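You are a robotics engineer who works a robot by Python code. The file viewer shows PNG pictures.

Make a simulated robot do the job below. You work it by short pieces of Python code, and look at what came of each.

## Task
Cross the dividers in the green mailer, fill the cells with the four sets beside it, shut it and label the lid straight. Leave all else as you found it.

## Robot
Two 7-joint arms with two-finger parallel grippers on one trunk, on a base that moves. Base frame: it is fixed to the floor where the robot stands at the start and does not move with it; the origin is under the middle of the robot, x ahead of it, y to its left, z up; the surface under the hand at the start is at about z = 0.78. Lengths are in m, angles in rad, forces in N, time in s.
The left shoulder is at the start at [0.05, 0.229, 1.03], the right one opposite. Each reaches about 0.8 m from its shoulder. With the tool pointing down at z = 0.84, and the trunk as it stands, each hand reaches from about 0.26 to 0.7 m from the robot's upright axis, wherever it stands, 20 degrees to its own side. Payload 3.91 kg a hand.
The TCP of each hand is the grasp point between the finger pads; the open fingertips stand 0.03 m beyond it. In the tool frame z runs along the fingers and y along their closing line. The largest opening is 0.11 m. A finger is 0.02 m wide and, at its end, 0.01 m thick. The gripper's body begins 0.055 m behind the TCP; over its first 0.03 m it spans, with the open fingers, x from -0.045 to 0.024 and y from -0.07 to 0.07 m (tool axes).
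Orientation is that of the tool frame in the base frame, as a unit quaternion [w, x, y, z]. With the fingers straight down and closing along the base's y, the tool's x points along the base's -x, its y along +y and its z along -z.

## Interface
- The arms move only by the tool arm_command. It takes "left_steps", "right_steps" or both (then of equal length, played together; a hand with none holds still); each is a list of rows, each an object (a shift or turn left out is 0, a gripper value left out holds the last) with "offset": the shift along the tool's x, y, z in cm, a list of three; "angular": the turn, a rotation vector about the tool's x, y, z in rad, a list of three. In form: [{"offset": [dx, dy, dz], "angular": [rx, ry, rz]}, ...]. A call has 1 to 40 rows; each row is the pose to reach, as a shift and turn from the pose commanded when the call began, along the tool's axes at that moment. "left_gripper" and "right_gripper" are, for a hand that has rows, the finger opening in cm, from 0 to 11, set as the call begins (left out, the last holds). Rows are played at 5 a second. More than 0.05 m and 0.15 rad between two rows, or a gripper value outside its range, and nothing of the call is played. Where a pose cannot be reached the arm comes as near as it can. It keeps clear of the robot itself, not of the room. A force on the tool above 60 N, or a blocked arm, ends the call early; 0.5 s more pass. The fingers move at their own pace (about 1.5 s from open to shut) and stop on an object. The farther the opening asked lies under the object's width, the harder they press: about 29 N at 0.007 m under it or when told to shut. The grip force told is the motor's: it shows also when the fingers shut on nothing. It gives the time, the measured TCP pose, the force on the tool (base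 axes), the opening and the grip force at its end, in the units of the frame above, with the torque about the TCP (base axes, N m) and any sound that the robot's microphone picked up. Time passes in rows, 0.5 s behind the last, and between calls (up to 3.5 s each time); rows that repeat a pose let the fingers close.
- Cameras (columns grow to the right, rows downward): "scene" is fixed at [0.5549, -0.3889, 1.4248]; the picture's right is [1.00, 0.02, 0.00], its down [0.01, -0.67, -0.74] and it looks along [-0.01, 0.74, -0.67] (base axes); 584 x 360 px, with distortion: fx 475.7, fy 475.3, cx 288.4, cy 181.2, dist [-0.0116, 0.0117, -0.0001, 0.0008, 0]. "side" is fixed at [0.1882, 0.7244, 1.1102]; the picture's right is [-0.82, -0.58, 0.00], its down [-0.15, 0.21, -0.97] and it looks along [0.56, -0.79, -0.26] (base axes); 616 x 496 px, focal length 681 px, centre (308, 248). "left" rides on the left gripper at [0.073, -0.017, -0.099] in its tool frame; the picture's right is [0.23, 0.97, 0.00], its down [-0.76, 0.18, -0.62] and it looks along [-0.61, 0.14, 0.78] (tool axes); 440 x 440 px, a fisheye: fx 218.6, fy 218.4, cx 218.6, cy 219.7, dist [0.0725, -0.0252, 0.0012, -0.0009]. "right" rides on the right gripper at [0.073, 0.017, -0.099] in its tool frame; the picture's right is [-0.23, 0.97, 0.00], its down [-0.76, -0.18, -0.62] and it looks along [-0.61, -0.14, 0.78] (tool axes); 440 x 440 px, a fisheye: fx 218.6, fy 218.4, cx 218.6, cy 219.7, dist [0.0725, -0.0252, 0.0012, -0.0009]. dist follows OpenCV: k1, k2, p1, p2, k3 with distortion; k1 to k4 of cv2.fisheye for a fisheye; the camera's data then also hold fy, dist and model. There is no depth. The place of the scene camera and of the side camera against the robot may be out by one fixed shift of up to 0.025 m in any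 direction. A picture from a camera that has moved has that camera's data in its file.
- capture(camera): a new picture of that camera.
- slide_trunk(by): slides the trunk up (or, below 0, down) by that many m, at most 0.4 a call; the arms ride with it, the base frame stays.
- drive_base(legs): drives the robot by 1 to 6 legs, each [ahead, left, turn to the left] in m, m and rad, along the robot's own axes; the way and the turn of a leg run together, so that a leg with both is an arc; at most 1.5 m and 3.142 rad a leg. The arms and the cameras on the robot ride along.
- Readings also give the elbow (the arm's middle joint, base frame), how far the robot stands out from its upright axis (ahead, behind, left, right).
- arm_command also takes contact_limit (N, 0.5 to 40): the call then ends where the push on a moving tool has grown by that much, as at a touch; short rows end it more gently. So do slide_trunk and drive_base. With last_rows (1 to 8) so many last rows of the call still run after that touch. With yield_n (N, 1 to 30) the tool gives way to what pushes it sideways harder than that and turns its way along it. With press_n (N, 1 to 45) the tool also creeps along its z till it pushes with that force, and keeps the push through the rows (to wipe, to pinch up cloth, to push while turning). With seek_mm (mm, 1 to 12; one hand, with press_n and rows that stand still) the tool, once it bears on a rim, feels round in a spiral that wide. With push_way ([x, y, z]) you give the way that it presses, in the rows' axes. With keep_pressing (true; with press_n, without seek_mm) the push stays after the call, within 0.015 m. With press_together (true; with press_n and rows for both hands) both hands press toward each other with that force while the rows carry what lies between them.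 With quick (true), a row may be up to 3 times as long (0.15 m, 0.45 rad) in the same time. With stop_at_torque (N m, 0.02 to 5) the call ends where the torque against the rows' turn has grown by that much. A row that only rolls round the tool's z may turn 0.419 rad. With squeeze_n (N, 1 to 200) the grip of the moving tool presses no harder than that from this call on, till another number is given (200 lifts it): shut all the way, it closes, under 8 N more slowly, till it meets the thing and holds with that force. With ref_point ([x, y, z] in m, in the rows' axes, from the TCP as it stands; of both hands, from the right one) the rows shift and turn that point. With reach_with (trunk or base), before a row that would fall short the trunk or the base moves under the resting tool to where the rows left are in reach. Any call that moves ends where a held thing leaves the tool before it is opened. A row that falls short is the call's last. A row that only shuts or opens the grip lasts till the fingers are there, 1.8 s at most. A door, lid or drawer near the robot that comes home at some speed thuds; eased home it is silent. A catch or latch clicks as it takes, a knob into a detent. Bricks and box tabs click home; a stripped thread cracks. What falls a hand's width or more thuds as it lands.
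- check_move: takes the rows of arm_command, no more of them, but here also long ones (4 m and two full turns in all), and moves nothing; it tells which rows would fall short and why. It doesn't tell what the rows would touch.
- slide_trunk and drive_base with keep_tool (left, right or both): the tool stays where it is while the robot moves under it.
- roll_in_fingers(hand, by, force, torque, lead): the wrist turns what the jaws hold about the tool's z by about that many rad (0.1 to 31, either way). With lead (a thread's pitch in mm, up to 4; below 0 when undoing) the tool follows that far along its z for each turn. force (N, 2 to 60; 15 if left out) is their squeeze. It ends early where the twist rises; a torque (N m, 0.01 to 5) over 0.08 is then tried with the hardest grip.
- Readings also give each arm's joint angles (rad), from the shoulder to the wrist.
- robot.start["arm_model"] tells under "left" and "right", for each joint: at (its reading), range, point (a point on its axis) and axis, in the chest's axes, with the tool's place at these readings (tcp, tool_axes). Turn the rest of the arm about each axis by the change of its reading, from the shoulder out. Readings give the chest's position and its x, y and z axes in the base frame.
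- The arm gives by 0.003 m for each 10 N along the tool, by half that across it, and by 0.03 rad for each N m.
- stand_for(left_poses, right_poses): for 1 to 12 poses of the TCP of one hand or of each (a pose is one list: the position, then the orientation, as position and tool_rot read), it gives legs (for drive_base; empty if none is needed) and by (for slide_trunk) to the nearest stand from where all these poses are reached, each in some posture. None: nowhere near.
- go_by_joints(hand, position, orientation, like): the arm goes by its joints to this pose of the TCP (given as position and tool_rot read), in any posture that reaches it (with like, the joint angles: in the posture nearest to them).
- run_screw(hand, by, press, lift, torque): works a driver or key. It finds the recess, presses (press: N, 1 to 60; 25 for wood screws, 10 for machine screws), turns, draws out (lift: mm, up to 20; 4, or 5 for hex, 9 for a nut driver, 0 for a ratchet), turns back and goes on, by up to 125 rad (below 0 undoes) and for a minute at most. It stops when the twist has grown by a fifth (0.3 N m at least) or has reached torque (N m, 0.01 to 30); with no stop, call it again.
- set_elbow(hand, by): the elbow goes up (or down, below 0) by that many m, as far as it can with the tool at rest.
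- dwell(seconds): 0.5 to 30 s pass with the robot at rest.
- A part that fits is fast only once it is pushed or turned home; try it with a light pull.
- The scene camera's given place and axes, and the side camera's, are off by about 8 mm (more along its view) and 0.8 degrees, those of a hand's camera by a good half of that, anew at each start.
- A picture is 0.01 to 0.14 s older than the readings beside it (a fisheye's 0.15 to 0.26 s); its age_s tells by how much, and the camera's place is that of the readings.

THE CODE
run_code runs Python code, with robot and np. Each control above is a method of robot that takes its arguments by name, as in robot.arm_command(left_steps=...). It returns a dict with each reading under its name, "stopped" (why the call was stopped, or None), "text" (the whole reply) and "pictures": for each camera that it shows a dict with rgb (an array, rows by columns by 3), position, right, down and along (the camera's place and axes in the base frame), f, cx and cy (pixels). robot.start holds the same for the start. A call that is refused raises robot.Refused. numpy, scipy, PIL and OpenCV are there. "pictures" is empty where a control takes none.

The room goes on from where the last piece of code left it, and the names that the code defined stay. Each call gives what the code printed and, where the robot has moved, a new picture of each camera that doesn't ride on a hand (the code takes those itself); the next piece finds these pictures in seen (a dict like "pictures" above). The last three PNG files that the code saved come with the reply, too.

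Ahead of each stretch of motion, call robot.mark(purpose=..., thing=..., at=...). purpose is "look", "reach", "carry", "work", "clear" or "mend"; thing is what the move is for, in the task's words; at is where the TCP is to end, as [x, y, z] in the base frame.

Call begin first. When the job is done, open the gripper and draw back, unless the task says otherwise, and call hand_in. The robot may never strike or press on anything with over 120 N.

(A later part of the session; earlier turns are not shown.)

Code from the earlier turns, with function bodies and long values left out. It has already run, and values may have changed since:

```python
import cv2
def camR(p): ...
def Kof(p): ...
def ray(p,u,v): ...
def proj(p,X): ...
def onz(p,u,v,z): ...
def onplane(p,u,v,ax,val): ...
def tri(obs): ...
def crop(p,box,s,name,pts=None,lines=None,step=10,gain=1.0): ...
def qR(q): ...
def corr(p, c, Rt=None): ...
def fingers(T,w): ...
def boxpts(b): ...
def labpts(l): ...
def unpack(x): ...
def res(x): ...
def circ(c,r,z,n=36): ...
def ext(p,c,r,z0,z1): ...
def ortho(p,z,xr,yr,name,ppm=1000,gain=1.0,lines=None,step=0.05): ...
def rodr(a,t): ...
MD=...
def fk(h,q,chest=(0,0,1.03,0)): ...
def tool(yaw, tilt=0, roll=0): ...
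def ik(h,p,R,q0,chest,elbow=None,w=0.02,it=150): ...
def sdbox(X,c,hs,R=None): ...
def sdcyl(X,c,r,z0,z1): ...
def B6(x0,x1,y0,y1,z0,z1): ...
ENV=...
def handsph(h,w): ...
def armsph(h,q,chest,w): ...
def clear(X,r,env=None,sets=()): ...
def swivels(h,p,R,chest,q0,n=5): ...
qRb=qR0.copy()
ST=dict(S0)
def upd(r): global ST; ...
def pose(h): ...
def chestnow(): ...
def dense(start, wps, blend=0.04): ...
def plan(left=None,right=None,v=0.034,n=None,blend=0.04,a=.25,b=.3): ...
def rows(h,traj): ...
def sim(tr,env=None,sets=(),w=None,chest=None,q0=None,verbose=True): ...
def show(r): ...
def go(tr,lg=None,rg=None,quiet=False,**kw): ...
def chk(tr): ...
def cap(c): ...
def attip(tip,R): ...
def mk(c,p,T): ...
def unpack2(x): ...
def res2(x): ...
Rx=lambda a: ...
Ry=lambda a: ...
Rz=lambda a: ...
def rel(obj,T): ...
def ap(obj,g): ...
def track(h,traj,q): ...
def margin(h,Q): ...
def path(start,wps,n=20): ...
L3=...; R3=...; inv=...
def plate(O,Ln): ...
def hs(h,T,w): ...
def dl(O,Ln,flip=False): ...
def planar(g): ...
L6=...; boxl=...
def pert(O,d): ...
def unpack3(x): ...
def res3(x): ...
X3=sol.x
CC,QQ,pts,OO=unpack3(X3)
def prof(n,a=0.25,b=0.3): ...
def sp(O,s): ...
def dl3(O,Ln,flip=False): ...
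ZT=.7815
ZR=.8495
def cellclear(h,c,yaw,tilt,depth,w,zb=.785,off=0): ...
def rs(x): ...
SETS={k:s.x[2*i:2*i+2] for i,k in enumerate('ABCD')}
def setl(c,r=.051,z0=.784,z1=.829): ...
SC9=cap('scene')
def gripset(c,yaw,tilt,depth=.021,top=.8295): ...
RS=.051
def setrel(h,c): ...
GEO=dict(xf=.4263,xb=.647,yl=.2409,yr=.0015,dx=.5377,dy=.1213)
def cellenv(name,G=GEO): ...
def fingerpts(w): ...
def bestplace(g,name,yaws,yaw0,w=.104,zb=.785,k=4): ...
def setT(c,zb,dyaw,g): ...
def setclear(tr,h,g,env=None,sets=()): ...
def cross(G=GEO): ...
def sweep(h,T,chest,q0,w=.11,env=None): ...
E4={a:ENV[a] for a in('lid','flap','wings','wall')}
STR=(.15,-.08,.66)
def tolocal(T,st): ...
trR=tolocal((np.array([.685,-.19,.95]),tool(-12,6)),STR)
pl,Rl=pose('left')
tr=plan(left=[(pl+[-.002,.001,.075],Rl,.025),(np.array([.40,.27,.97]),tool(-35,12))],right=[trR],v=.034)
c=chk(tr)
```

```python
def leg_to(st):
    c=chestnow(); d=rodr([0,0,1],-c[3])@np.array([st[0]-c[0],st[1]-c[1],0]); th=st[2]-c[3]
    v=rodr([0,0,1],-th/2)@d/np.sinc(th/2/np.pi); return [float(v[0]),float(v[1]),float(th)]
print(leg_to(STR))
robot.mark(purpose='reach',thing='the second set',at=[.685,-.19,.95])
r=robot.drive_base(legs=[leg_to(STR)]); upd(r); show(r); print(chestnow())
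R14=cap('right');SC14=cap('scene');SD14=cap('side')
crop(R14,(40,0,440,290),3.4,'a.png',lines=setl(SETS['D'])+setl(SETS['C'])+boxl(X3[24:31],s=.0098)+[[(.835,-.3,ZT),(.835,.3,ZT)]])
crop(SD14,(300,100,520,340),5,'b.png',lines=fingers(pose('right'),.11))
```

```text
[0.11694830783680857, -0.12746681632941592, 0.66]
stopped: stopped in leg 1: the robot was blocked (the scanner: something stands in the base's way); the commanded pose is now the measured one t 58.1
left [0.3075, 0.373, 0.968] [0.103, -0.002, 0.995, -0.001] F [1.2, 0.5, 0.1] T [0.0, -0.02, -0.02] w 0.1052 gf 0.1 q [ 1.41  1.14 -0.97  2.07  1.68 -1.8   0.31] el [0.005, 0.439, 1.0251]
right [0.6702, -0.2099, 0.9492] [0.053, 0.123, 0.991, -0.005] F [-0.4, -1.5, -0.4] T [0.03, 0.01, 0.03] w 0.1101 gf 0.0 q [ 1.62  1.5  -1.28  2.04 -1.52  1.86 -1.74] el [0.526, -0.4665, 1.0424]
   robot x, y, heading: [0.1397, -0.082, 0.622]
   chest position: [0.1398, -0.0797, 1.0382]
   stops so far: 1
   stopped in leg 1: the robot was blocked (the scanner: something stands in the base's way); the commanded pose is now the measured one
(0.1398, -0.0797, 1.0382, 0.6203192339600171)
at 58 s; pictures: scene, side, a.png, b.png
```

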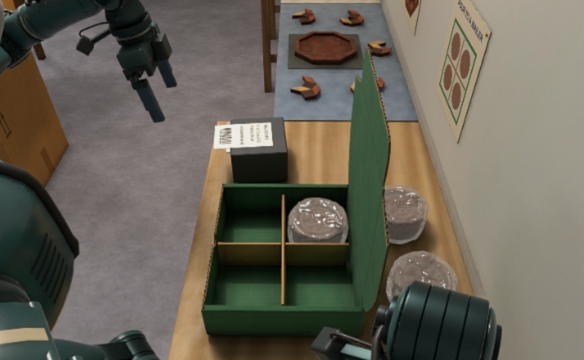

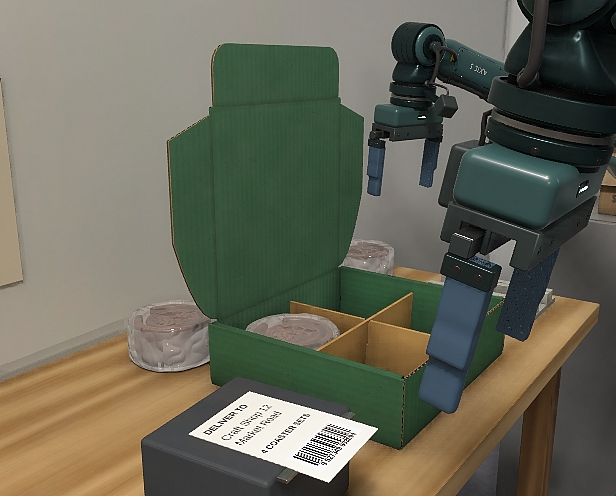

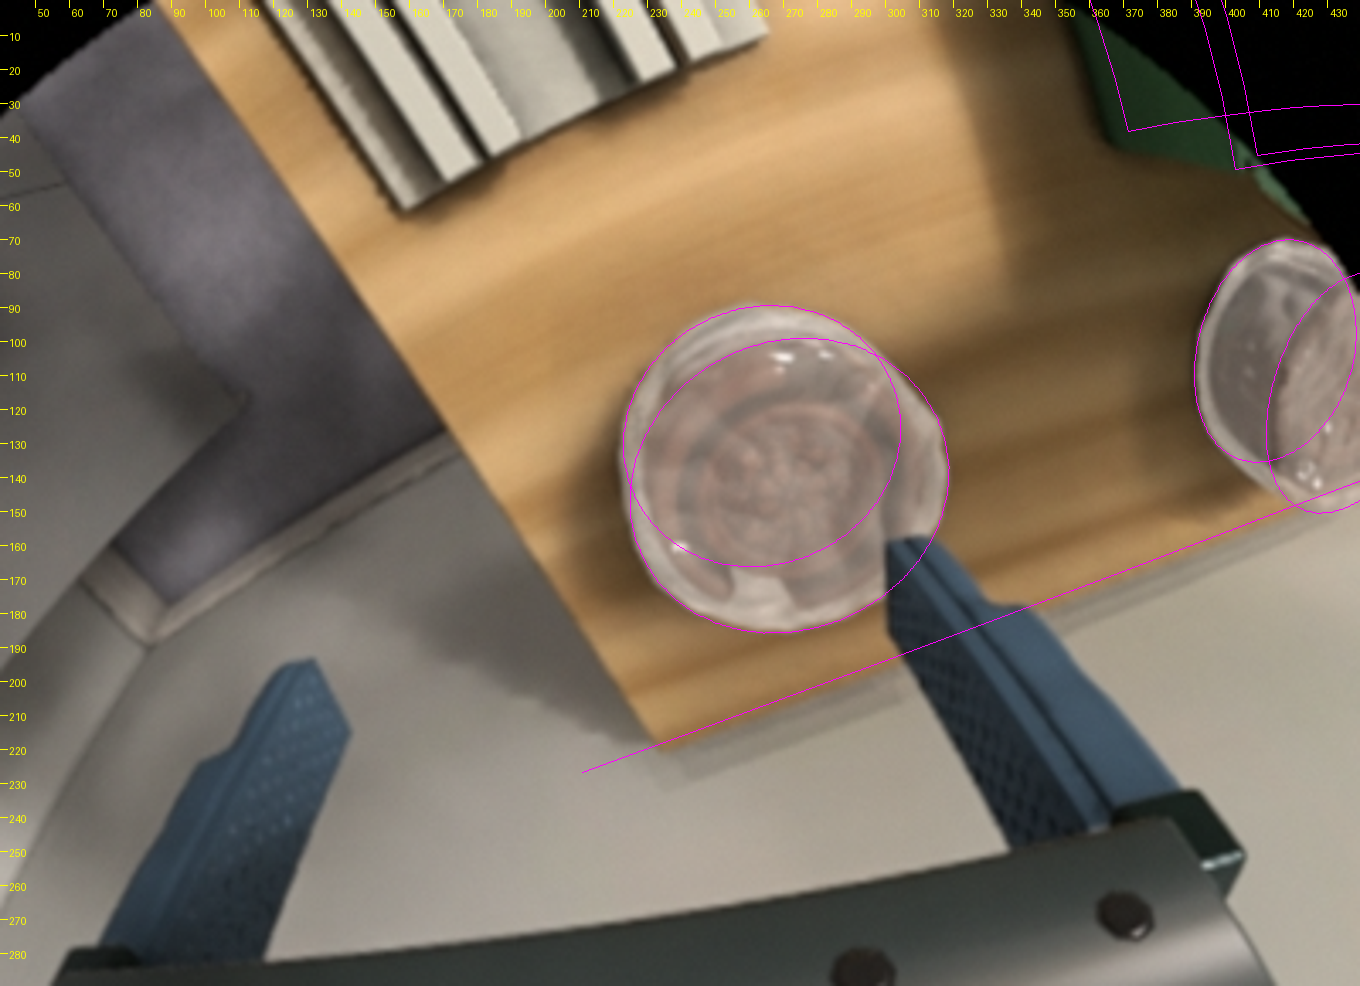

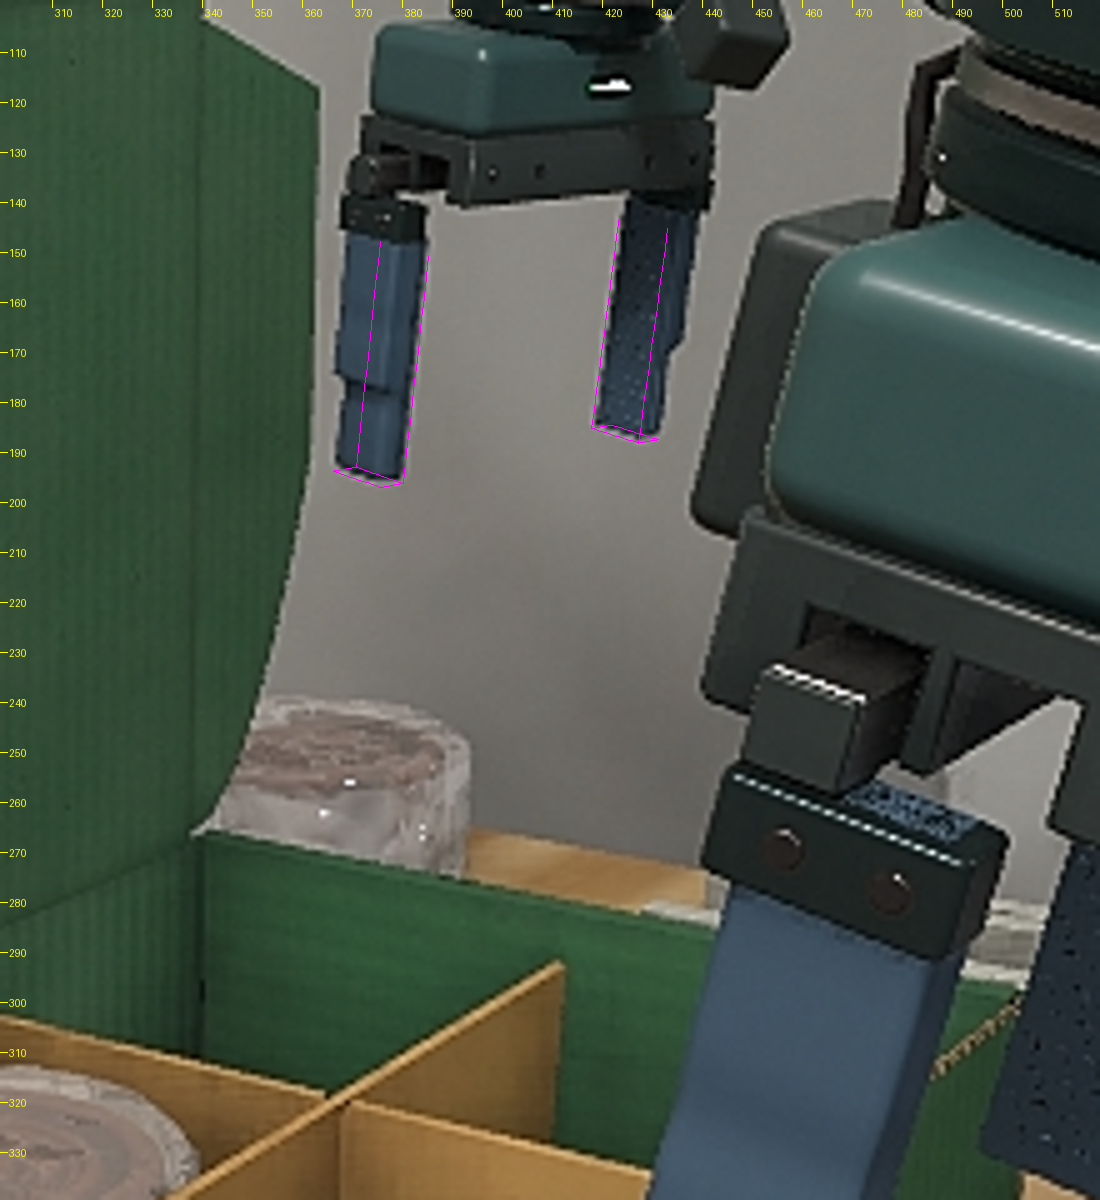

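```python
def avg(c,n=3):
    ps=[cap(c) for _ in range(n)]; q=dict(ps[0]); q['rgb']=np.mean([p['rgb'].astype(float) for p in ps],0).astype(np.uint8); return q
def samp(p,X,f):
    uv=proj(p,X).astype(np.float32); return cv2.remap(f(p['rgb'].astype(np.float32)),uv[:,0:1].copy(),uv[:,1:2].copy(),cv2.INTER_CUBIC)[:,0]
red=lambda a:a[...,0]/(a[...,0].max()+1)*1.0
def ridge(p,a,b,n,z,w=.008,k=8):
    # centre of a bright line between a and b (xy), offset along n
    out=[]; s=np.linspace(-w,w,81)
    for t in np.linspace(0,1,k):
        c=np.array(a)*(1-t)+np.array(b)*t; X=np.c_[c[0]+s*n[0],c[1]+s*n[1],np.full(len(s),z)]
        v=samp(p,X,lambda a:a[...,0].copy()); th=max(v[:12].mean(),v[-12:].mean()); wgt=np.maximum(v-(th+v.max())/2,0)
        out.append(c+np.array(n)*(wgt@s/max(wgt.sum(),1e-6)))
    return np.array(out)
def edge(p,a,b,n,z,w=.006,k=6,f=None):
    f=f or (lambda a:a[...,0].copy()); out=[]; s=np.linspace(-w,w,61)
    for t in np.linspace(0,1,k):
        c=np.array(a)*(1-t)+np.array(b)*t; X=np.c_[c[0]+s*n[0],c[1]+s*n[1],np.full(len(s),z)]
        v=samp(p,X,f); g=np.abs(np.gradient(v)); wgt=np.maximum(g-g.max()*.5,0); out.append(c+np.array(n)*(wgt@s/wgt.sum()))
    return np.array(out)
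grn=lambda a:a[...,1].copy()
def boxstate(p,show=True):
    o={}
    o['d2']=ridge(p,(.537,.02),(.537,.225),(1,0),.8405,k=7)
    o['d1']=ridge(p,(.445,.1215),(.515,.1215),(0,1),.8405,k=3)
    o['d1b']=ridge(p,(.56,.1215),(.63,.1215),(0,1),.8405,k=3)
    o['wl_in']=edge(p,(.45,.241),(.62,.241),(0,1),ZR,w=.005,k=4,f=grn)
    o['wr_in']=edge(p,(.45,.0015),(.62,.0015),(0,1),ZR,w=.005,k=4,f=grn)
    o['front']=edge(p,(.4233,.02),(.4233,.22),(1,0),ZR,w=.005,k=4)
    if show:
        for k,v in o.items(): print(k,v[:,0 if k in('d2','front') else 1].round(4))
    return o
print('before');boxstate(SC9);print('now');SCa=avg('scene');b=boxstate(SCa)
ortho(SCa,.8405,(.40,.67),(-.03,.28),'a.png',ppm=4000,gain=1.5,lines=cross(),step=.02)
```

```text
before
d2 [0.5381 0.538  0.5378 0.5376 0.5374 0.5373 0.5369]
d1 [0.1204 0.1206 0.1203]
d1b [0.1201 0.1203 0.1204]
wl_in [0.2426 0.2421 0.2415 0.2418]
wr_in [-0.0002 -0.      0.0001  0.001 ]
front [0.4251 0.4245 0.4263 0.4257]
now
d2 [0.5367 0.5362 0.5355 0.5347 0.5341 0.5337 0.5331]
d1 [0.1205 0.121  0.1211]
d1b [0.1215 0.1216 0.1227]
wl_in [0.2432 0.2433 0.2433 0.2432]
wr_in [0.001  0.0001 0.0008 0.0029]
front [0.4255 0.424  0.4261 0.4259]
at 58 s; pictures: a.png
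```

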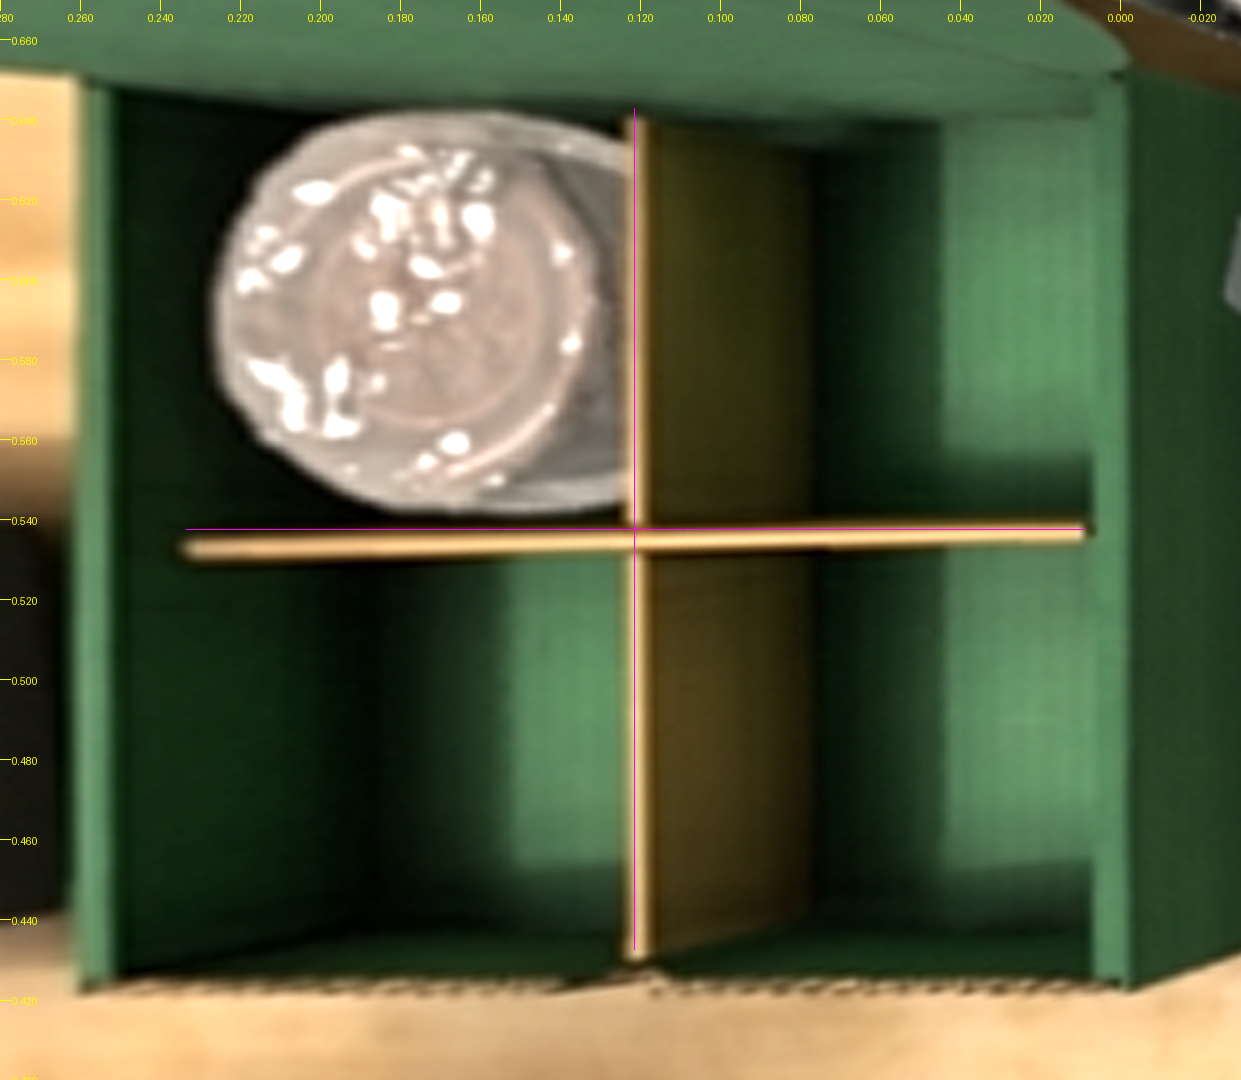

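```python
GEO.update(xf=.4268,xb=.6475,yl=.2421,yr=.0027,dx=.5360,dy=.1228)
print(ext(R14,SETS['D'],.0513,.784,.8297))
cD=SETS['D']+[0,-.0008]
gD=gripset(cD,-20,5,depth=.02)
tr=plan(right=[(gD[0]+[-.003,0,.065],gD[1],.03),gD],v=.026,b=.5)
q=sim(tr,sets='BCD'); c=chk(tr)
if 'every row' in c['text']:
    robot.mark(purpose='reach',thing='the second set',at=list(map(float,gD[0])))
    r=go(tr)
    r=go({'right':[pose('right')]},rg=0,squeeze_n=18)
    R15=cap('right')
    relS=setrel('right',cD); O=ap(pose('right'),inv(relS))
    crop(R15,(90,70,350,290),5,'a.png',lines=[circ(O[0],RS,O[0][2]+z) for z in(.004,.046)])
    for o in bestplace(relS,'BR',(-38,-40,-42,-44,-46),-20): print(o)
```

```text
[222.5586 319.1404  89.0203 186.2812]
n 9 clear {'right': (0.0043, 'D', 2, 6)} arms (0.358, 0) ikerr {'right': 0.0001} {'right': array([ 1.42,  1.33, -1.44,  1.88, -1.69,  1.57, -1.63])}
every row is in reach
stopped: None t 60.1
left [0.3076, 0.3731, 0.9679] [0.103, -0.002, 0.995, -0.001] F [-0.1, 0.5, 0.0] T [-0.02, 0.0, -0.02] w 0.1052 gf 0.0 q [ 1.41  1.14 -0.97  2.07  1.68 -1.8   0.31] el [0.005, 0.439, 1.0251]
right [0.712, -0.1652, 0.839] [0.043, 0.174, 0.984, -0.007] F [-0.4, 0.1, -0.4] T [-0.01, -0.02, 0.02] w 0.1101 gf 0.1 q [ 1.4   1.34 -1.4   1.88 -1.7   1.58 -1.63] el [0.5616, -0.4268, 1.0264]
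   right joints allow a turn about the tool's z of: [4.538, -1.222]
   robot x, y, heading: [0.1397, -0.082, 0.622]
   chest position: [0.1398, -0.0797, 1.0382]
   stops so far: 1
  err right [-0.8 -2.7  0.6] [ 0.07 -0.02 -0.05]
stopped: None t 61.1
left [0.3075, 0.373, 0.968] [0.103, -0.002, 0.995, -0.001] F [0.4, 0.1, -0.3] T [0.0, -0.01, -0.02] w 0.1052 gf 0.0 q [ 1.41  1.14 -0.97  2.07  1.68 -1.8   0.31] el [0.005, 0.439, 1.0251]
right [0.712, -0.1653, 0.8391] [0.043, 0.174, 0.984, -0.007] F [-0.9, 0.3, -0.8] T [-0.02, 0.04, 0.01] w 0.099 gf 16.4 q [ 1.4   1.34 -1.4   1.88 -1.7   1.58 -1.63] el [0.5616, -0.4268, 1.0264]
   right joints allow a turn about the tool's z of: [4.538, -1.222]
   robot x, y, heading: [0.1397, -0.082, 0.622]
   chest position: [0.1397, -0.0797, 1.0382]
   stops so far: 1
  err right [ 0.  -0.1  0.1] [0. 0. 0.]
(0.003, -42, array([0.5935, 0.061 ]), (0.0033, 'x1'), (0.003, 'x1'))
(0.003, -42, array([0.5935, 0.0615]), (0.0033, 'x1'), (0.003, 'x1'))
(0.0029, -42, array([0.593 , 0.0605]), (0.0029, 'x0'), (0.0035, 'x1'))
(0.0029, -42, array([0.593, 0.061]), (0.0029, 'x0'), (0.0035, 'x1'))
at 61 s; pictures: scene, side, a.png
```

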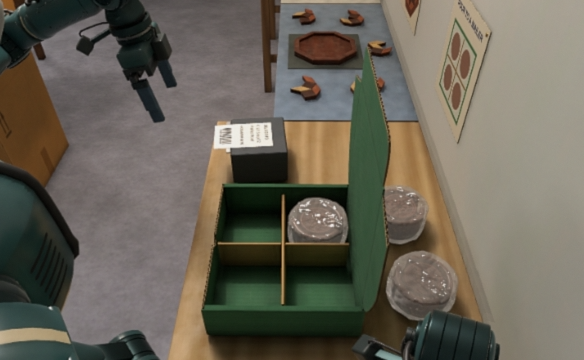

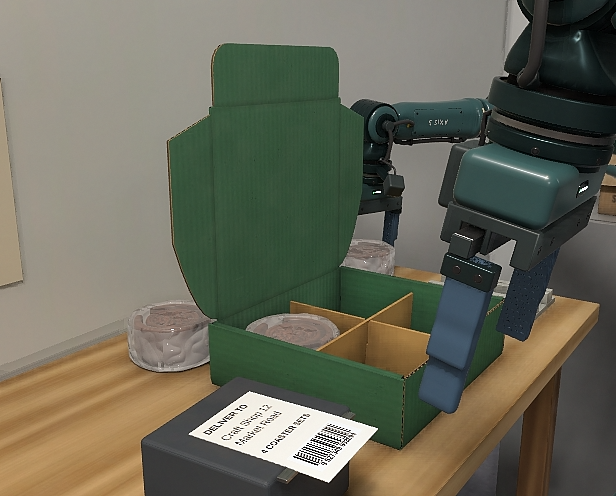

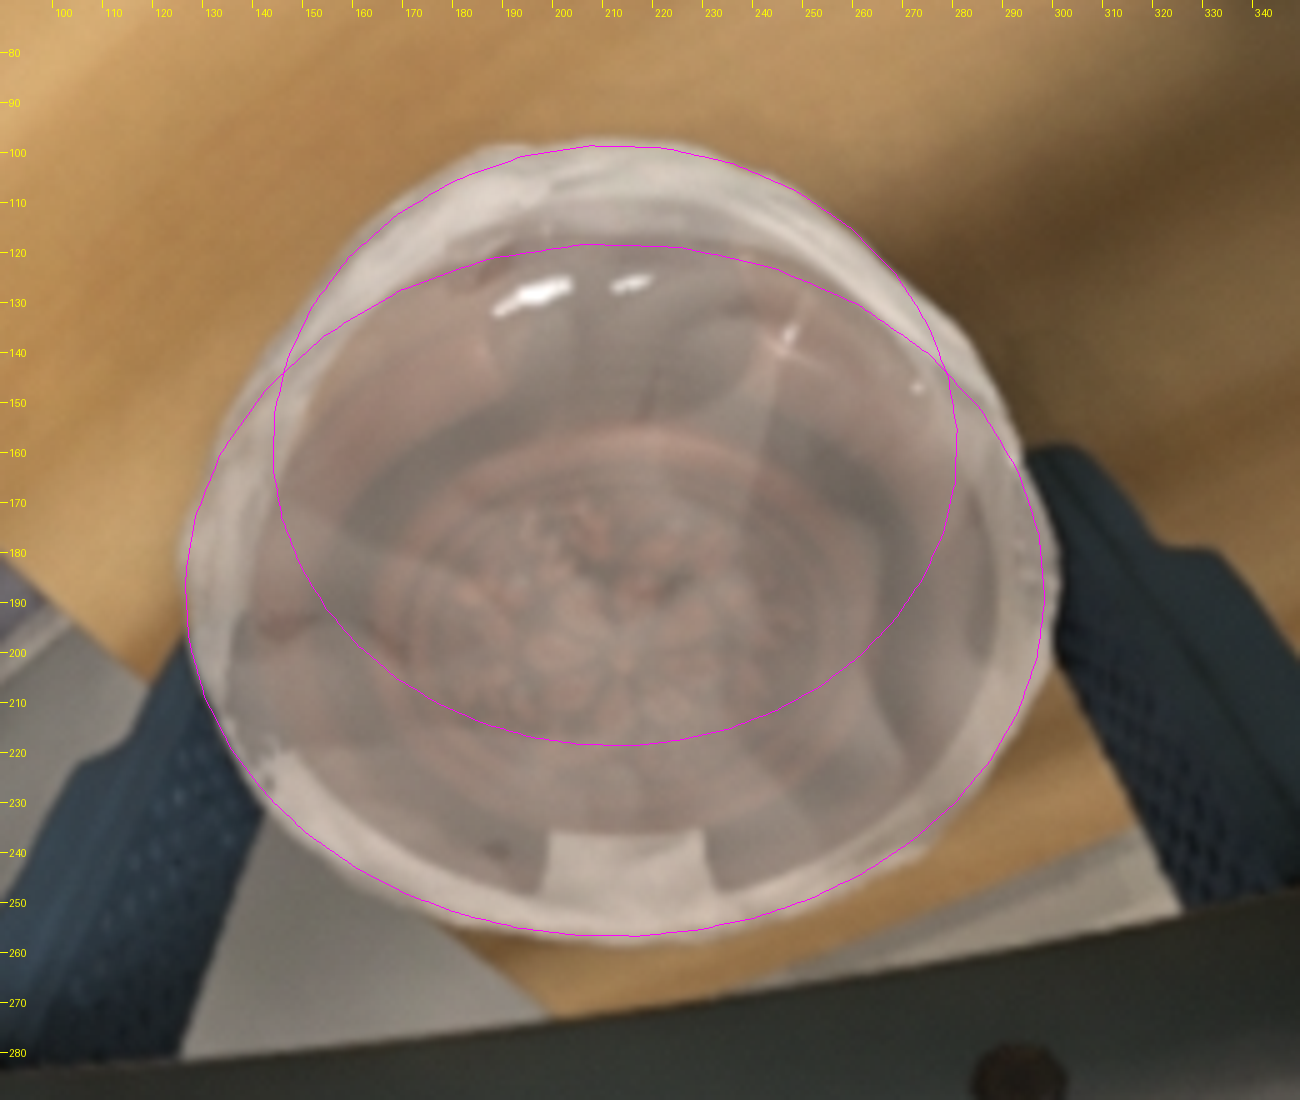

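```python
cBR=np.array([.5935,.0612]); dyw=-22
p,R=pose('right')
tr=plan(right=[(p+[-.03,0,.075],R,.04),(*setT((.575,-.125),.872,-12,relS),.05),(*setT((.587,.05),.874,dyw,relS),.015),setT(cBR,.849,dyw,relS)],v=.032)
q=sim(tr,sets='BC',w={'right':.1}); c=chk(tr); sc=setclear(tr,'right',relS,sets='C'); print(sc)
if 'every row' in c['text'] and min(s[0] for s in sc)>0.001:
    robot.mark(purpose='carry',thing='the second set',at=list(map(float,setT(cBR,.785,dyw,relS)[0])))
    r=go(tr)
    O=ap(pose('right'),inv(relS)); print(O[0])
    R16=cap('right');SD16=cap('side')
    BOX=X3[24:31]+[.0005,.0012,0,0,0,0,0]
    LL=cross()+boxl(BOX,s=.0098)+[circ(O[0],RS,O[0][2]+z) for z in(.004,.046)]
    crop(R16,(40,20,400,290),3.8,'a.png',lines=LL,gain=1.2);crop(SD16,(280,190,450,340),7,'b.png',lines=LL,gain=1.3)
```

```text
n 18 clear {'right': (0.0044, 'wings2', 7, 17)} arms (0.2574, 17) ikerr {'right': 0.0} {'right': array([ 1.57,  0.63, -1.39,  1.79, -1.58,  1.82, -0.63])}
every row is in reach
[(0.0032, 'table'), (0.0127, 'table'), (0.0286, 'table'), (0.0498, 'table'), (0.0551, 'wings'), (0.0447, 'wings'), (0.038, 'wings'), (0.0359, 'wings'), (0.0317, 'wings'), (0.0232, 'wings'), (0.0161, 'wings'), (0.0141, 'wings2'), (0.0121, 'wings2'), (0.0105, 'wings2'), (0.0084, 'wings2'), (0.0055, 'lid'), (0.0035, 'lid'), (0.0029, 'wings2')]
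stopped: None t 65.2
left [0.3076, 0.3731, 0.968] [0.103, -0.002, 0.995, -0.001] F [-0.6, 0.2, -0.1] T [-0.01, -0.01, 0.02] w 0.1052 gf 0.1 q [ 1.42  1.14 -0.99  2.08  1.68 -1.79  0.31] el [0.0025, 0.4428, 1.0295]
right [0.5912, 0.0633, 0.9056] [0.04, 0.359, 0.932, -0.017] F [-0.4, -0.6, -2.4] T [0.02, 0.05, -0.02] w 0.099 gf 16.5 q [ 1.68  0.63 -1.54  1.78 -1.51  1.72 -0.63] el [0.6245, -0.2206, 1.068]
   right joints allow a turn about the tool's z of: [3.665, -2.269]
   robot x, y, heading: [0.1396, -0.082, 0.622]
   chest position: [0.1397, -0.082, 1.0395]
   stops so far: 1
  err right [-1.2  1.2 -1. ] [-0.17  0.17 -0.09]
[0.5921 0.0622 0.848 ]
at 65 s; pictures: scene, side, a.png, b.png
```

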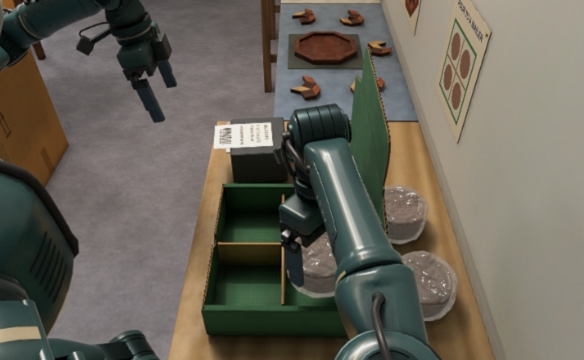

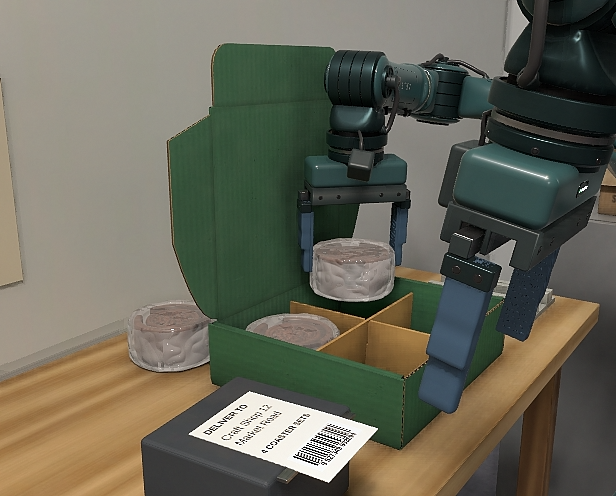

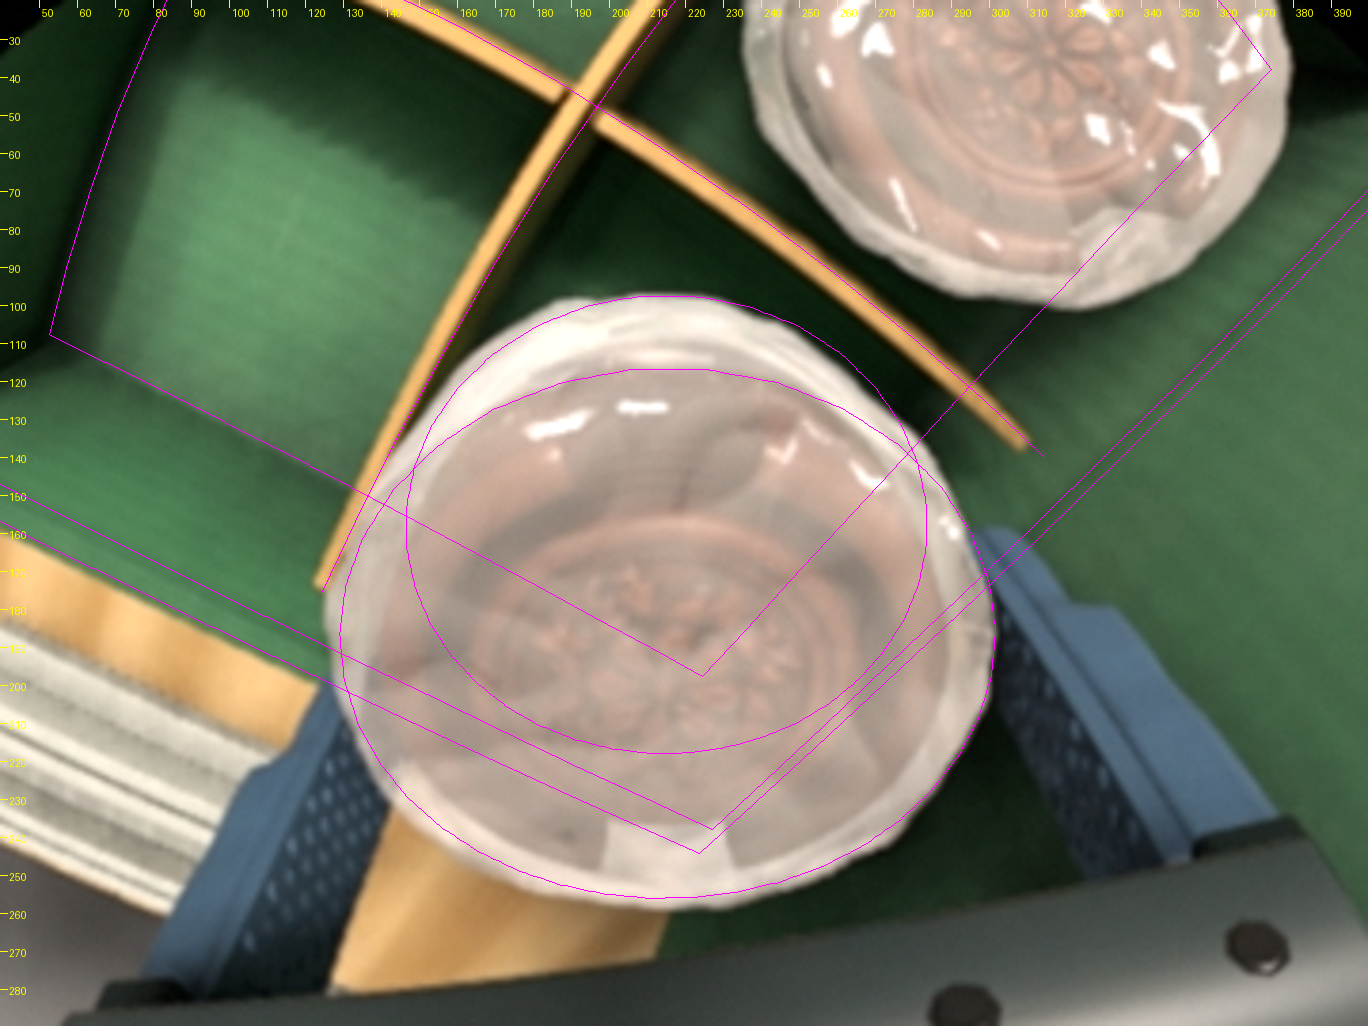

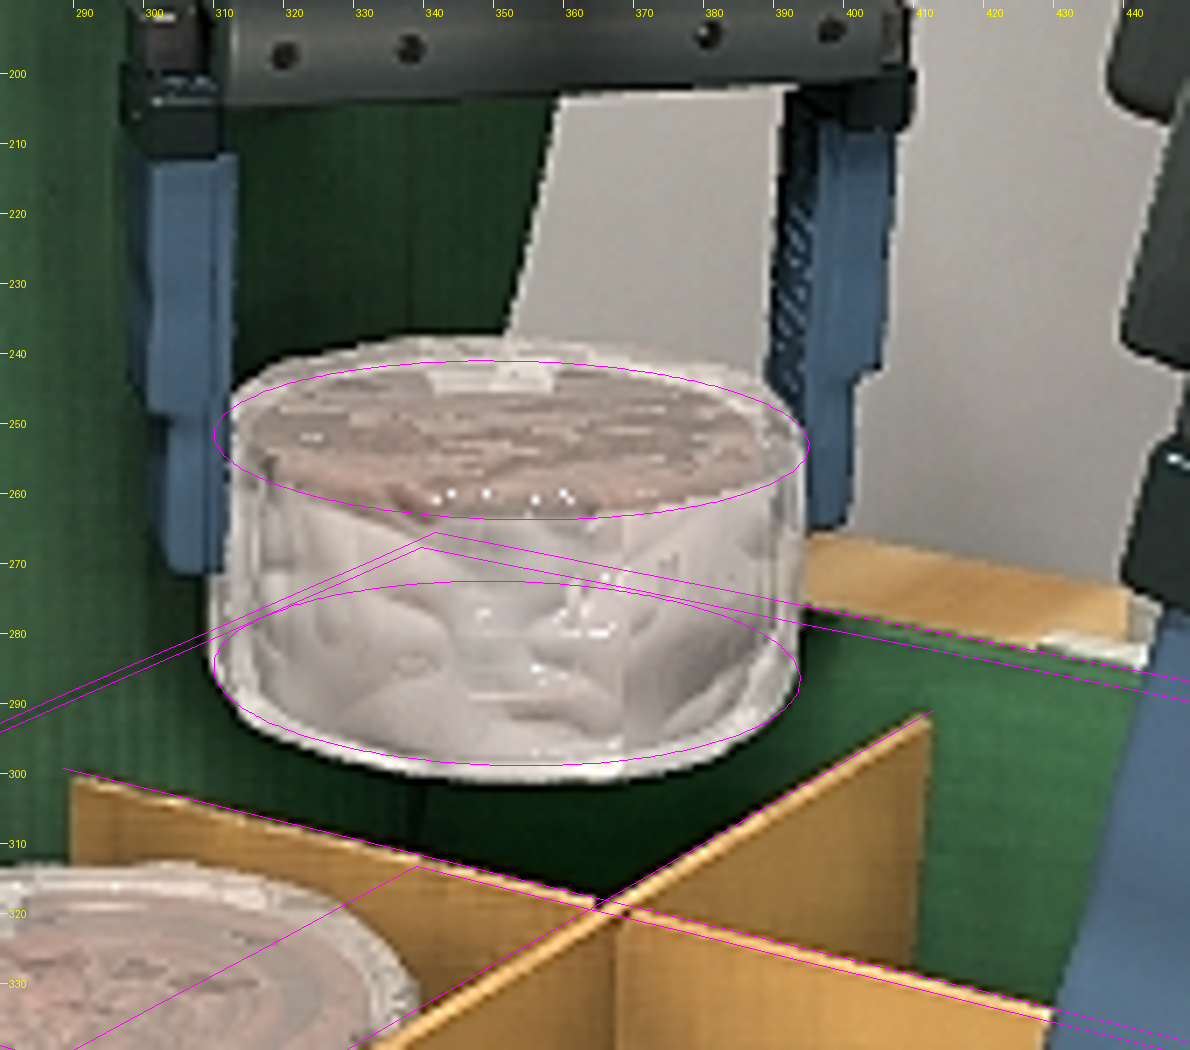

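```python
cBR=np.array([.5935,.0607])
tr=plan(right=[(*setT(cBR,.843,dyw,relS),.003),setT(cBR,.7842,dyw,relS)],n=15,a=.1,b=.25)
q=sim(tr,sets='BC',w={'right':.1},env=E4)
r=go(tr,contact_limit=4.5)
O=ap(pose('right'),inv(relS)); print(O[0])
R17=cap('right');SD17=cap('side')
crop(R17,(20,20,420,290),3.4,'a.png',gain=1.2);crop(SD17,(280,190,450,340),7,'b.png',gain=1.3)
```

```text
n 15 clear {'right': (0.0044, 'lid', 7, 2)} arms (0.2536, 8) ikerr {'right': 0.0} {'right': array([ 1.58,  0.64, -1.61,  1.8 , -1.62,  1.61, -0.62])}
stopped: None t 68.5
left [0.3076, 0.3731, 0.9679] [0.103, -0.002, 0.995, -0.001] F [0.0, 0.4, -0.9] T [0.02, 0.02, 0.02] w 0.1052 gf 0.1 q [ 1.42  1.14 -0.99  2.08  1.68 -1.79  0.31] el [0.0025, 0.4428, 1.0295]
right [0.5936, 0.0633, 0.842] [0.044, 0.355, 0.934, -0.015] F [0.6, 0.6, -0.4] T [-0.02, 0.0, -0.03] w 0.099 gf 16.6 q [ 1.57  0.64 -1.6   1.8  -1.63  1.62 -0.63] el [0.6231, -0.2258, 1.0395]
   right joints allow a turn about the tool's z of: [3.665, -2.269]
   robot x, y, heading: [0.1396, -0.082, 0.622]
   chest position: [0.1397, -0.082, 1.0395]
   stops so far: 1
  err right [1.2 1.7 0.2] [-0.13 -0.32  0.44]
[0.595  0.0623 0.7844]
at 69 s; pictures: scene, side, a.png, b.png
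```

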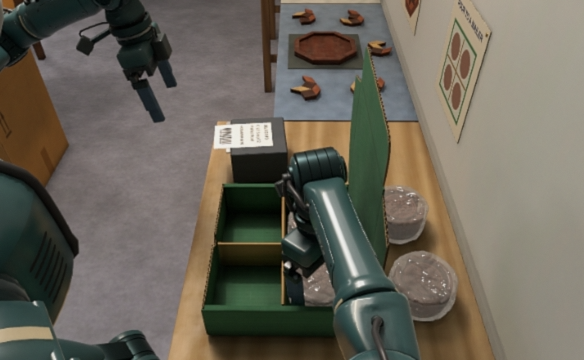

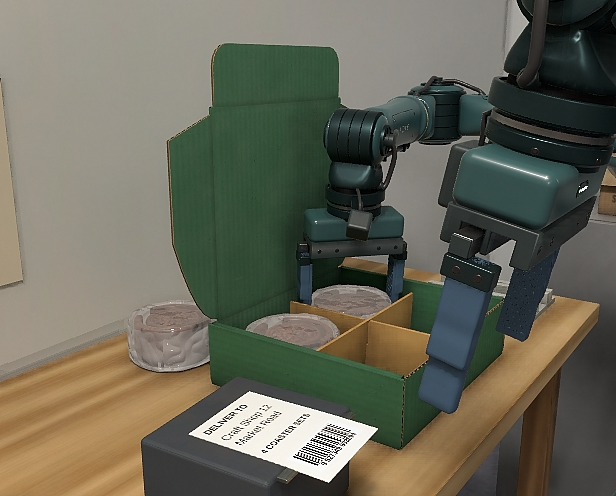

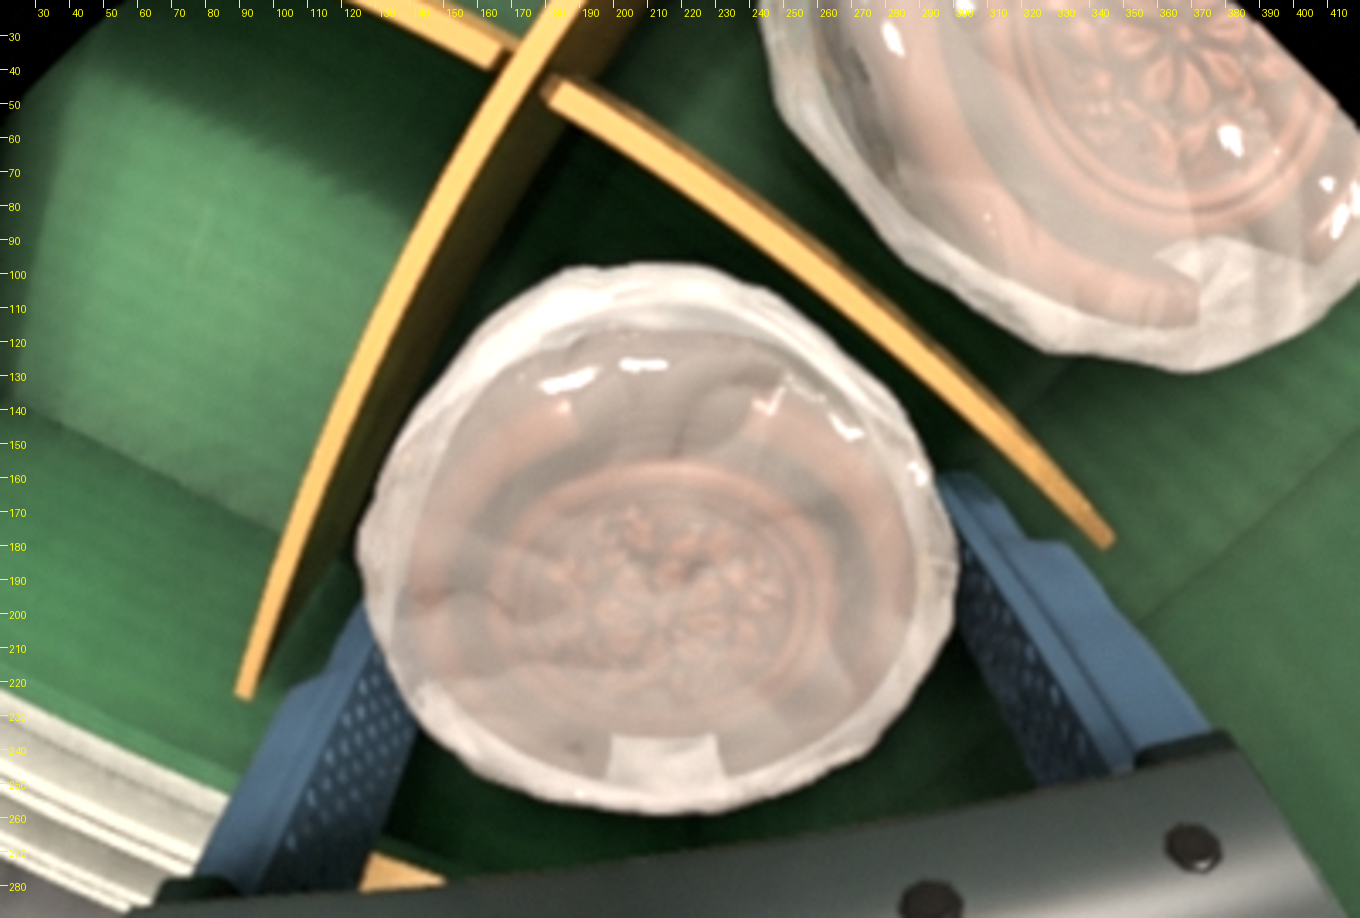

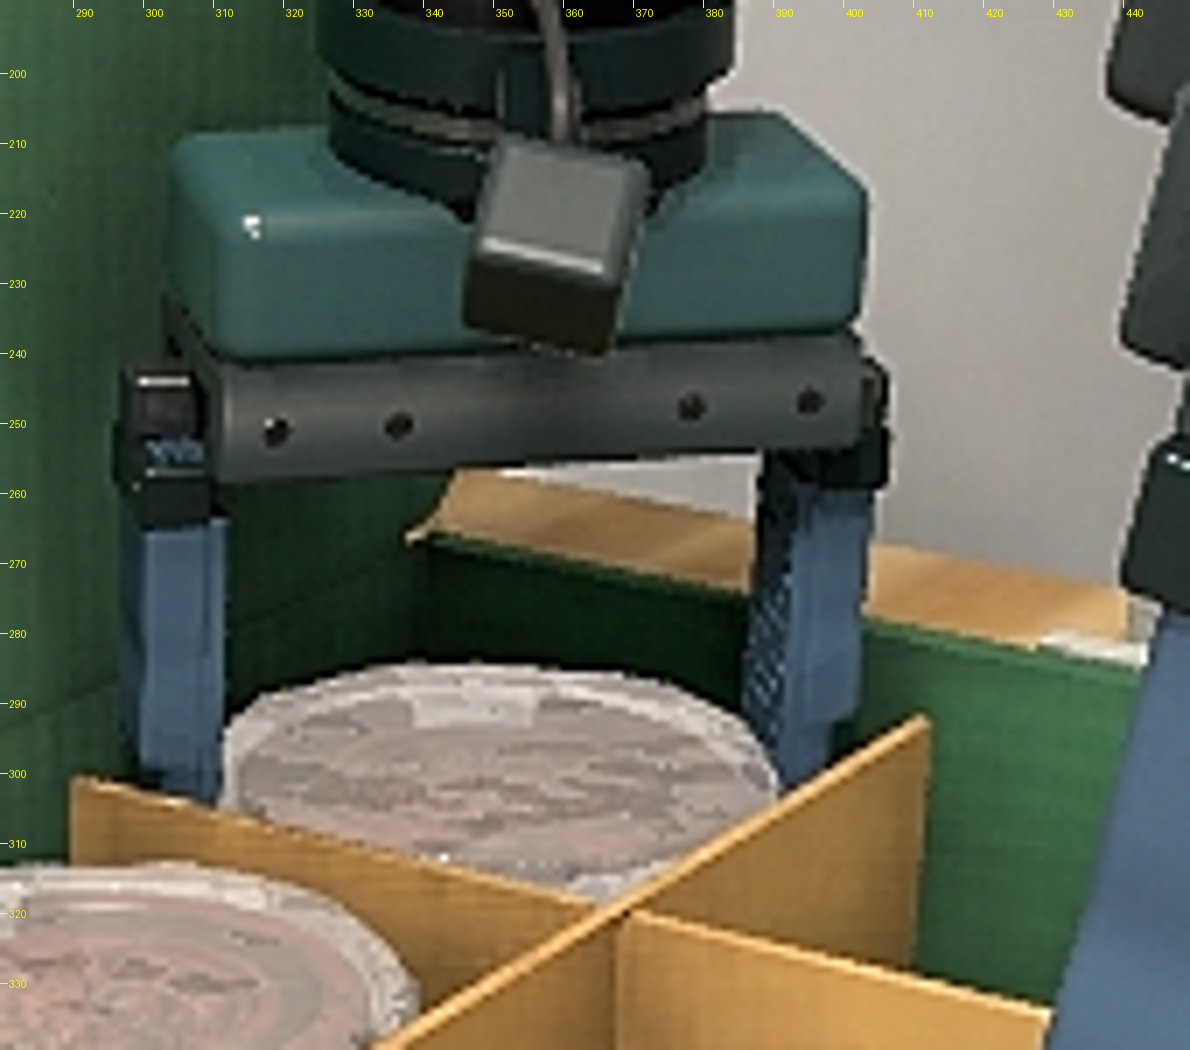

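```python
robot.mark(purpose='clear',thing='the second set',at=list(map(float,pose('right')[0]+[0,0,.07])))
r=go({'right':[pose('right')]},rg=10.35,quiet=True); print(ST['right_gripper_width'],ST['right_ft_force'])
ENV['wall']=B6(.838,1.2,-1,2,0,2); E4={a:ENV[a] for a in('lid','flap','wings','wall')}
p,R=pose('right'); TC=-7
gC=gripset(SETS['C'],-88,TC,depth=.02); hovC=(gC[0]+[0,0,.055],gC[1])
tr=plan(right=[(p+[-.001,0,.07],R,.025),([.572,-.08,.915],tool(-42,3),.05),([.62,-.18,.91],tool(-60,-2),.06),([.745,-.16,.905],tool(-85,TC),.06),hovC],v=.036)
q=sim(tr,sets='BC',w={'right':.104},env=E4); c=chk(tr)
Q=track('right',tr['right'],np.array(ST['right_joint angles']))
print([(clear(*armsph('right',qq[:7],chestnow(),.104),env=E4)) for qq in Q]); print(margin('right',Q)); print(fk('right',Q[-1,:7],chestnow())[2][3])
print(sweep('right',gC,chestnow(),qRb))
```

```text
err right [0.  0.1 0. ] [0. 0. 0.]
0.1042 [0.2, 0.3, 0.1]
n 26 clear {'right': (0.0022, 'lid', 7, 0)} arms (0.2523, 2) ikerr {'right': 0.0001} {'right': array([ 1.62,  0.65, -1.52,  1.22, -1.51,  1.55, -0.41])}
every row is in reach
[(0.0022, 'lid', 7), (0.0024, 'lid', 7), (0.0025, 'lid', 7), (0.0028, 'lid', 7), (0.0039, 'lid', 7), (0.0073, 'lid', 7), (0.0123, 'wings', 7), (0.0172, 'wings', 7), (0.0162, 'wings', 7), (0.0072, 'wings', 30), (0.0299, 'wings', 30), (0.0352, 'wings', 98), (0.0168, 'wings', 98), (0.02, 'wings', 98), (0.0469, 'wings', 98), (0.0322, 'wall', 30), (0.0208, 'wall', 30), (0.0186, 'wall', 30), (0.0177, 'wall', 30), (0.0169, 'wall', 30), (0.0162, 'wall', 30), (0.0156, 'wall', 30), (0.0152, 'wall', 30), (0.0149, 'wall', 30), (0.0147, 'wall', 30), (0.0146, 'wall', 30)]
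[1.27 1.03 0.97 0.3  1.23 0.27 2.25]
[ 0.6236 -0.2283  1.0545]
[(-40, (-0.0054, 104), 0.18), (-15, (0.0097, 103), 0.42), (10, (0.011, 103), 0.67), (35, (0.0075, 104), 0.27), (60, (0.0091, 103), 0.0)]
at 69 s; pictures: scene, side
```

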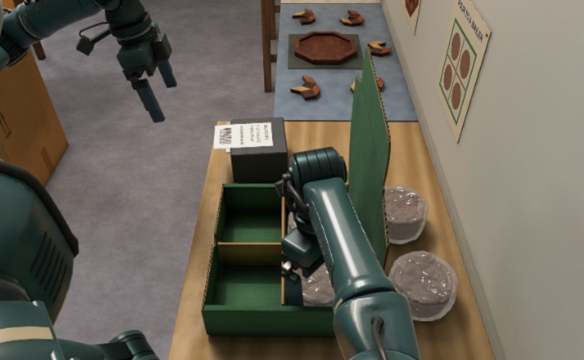

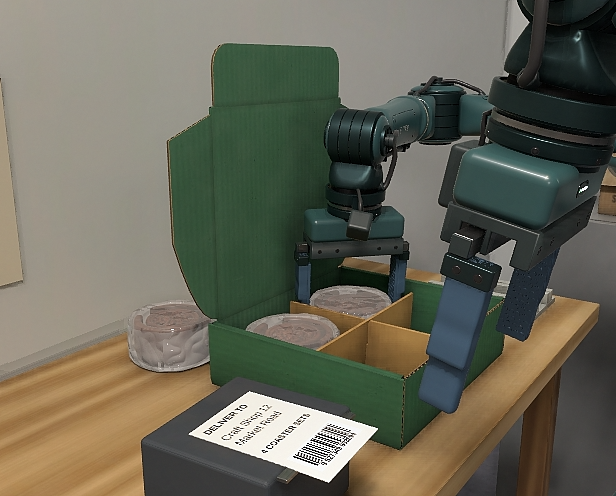

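```python
tr=plan(right=[(p+[-.001,0,.07],R,.025),([.562,-.11,.915],tool(-42,3),.05),([.62,-.19,.91],tool(-58,-2),.06),([.745,-.165,.905],tool(-85,TC),.06),hovC],v=.036)
Q=track('right',tr['right'],np.array(ST['right_joint angles']))
print([(clear(*armsph('right',qq[:7],chestnow(),.104),env=E4))[0] for qq in Q])
robot.mark(purpose='reach',thing='the third set',at=list(map(float,gC[0])))
r=go(tr)
R18=cap('right');SC18=cap('scene')
crop(R18,(40,20,400,290),3.8,'a.png',lines=setl(SETS['C']),gain=1.2);crop(SC18,(330,100,520,360),5,'b.png',gain=1.3)
print(ext(R18,SETS['C'],.0513,.784,.8297), clear(*armsph('right',np.array(ST['right_joint angles']),chestnow(),.104),env=E4))
```

```text
[0.0022, 0.0024, 0.0025, 0.0027, 0.0035, 0.0066, 0.0122, 0.0182, 0.0242, 0.026, 0.0243, 0.0431, 0.0491, 0.0302, 0.0242, 0.0431, 0.0381, 0.0239, 0.019, 0.0181, 0.0173, 0.0166, 0.016, 0.0155, 0.0151, 0.0148, 0.0148, 0.0146]
stopped: None t 75.2
left [0.3075, 0.373, 0.968] [0.103, -0.002, 0.995, -0.001] F [0.0, 0.1, -0.1] T [0.0, 0.03, -0.02] w 0.1052 gf 0.0 q [ 1.42  1.14 -0.99  2.08  1.68 -1.79  0.31] el [0.0025, 0.4428, 1.0295]
right [0.7519, 0.0643, 0.893] [-0.047, 0.696, 0.716, 0.043] F [0.2, 0.3, 0.6] T [0.01, 0.0, 0.05] w 0.1042 gf 0.1 q [ 1.62  0.66 -1.52  1.23 -1.51  1.55 -0.41] el [0.6218, -0.2291, 1.0508]
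   right joints allow a turn about the tool's z of: [3.316, -2.443]
   robot x, y, heading: [0.1396, -0.082, 0.622]
   chest position: [0.1396, -0.082, 1.0391]
   stops so far: 1
  err right [ 0.7 -1.  -0.3] [ 0.29  0.23 -0.36]
[151.4333 279.2153 101.8027 224.6285] (0.0133, 'wall', 30)
at 75 s; pictures: scene, side, a.png, b.png
```

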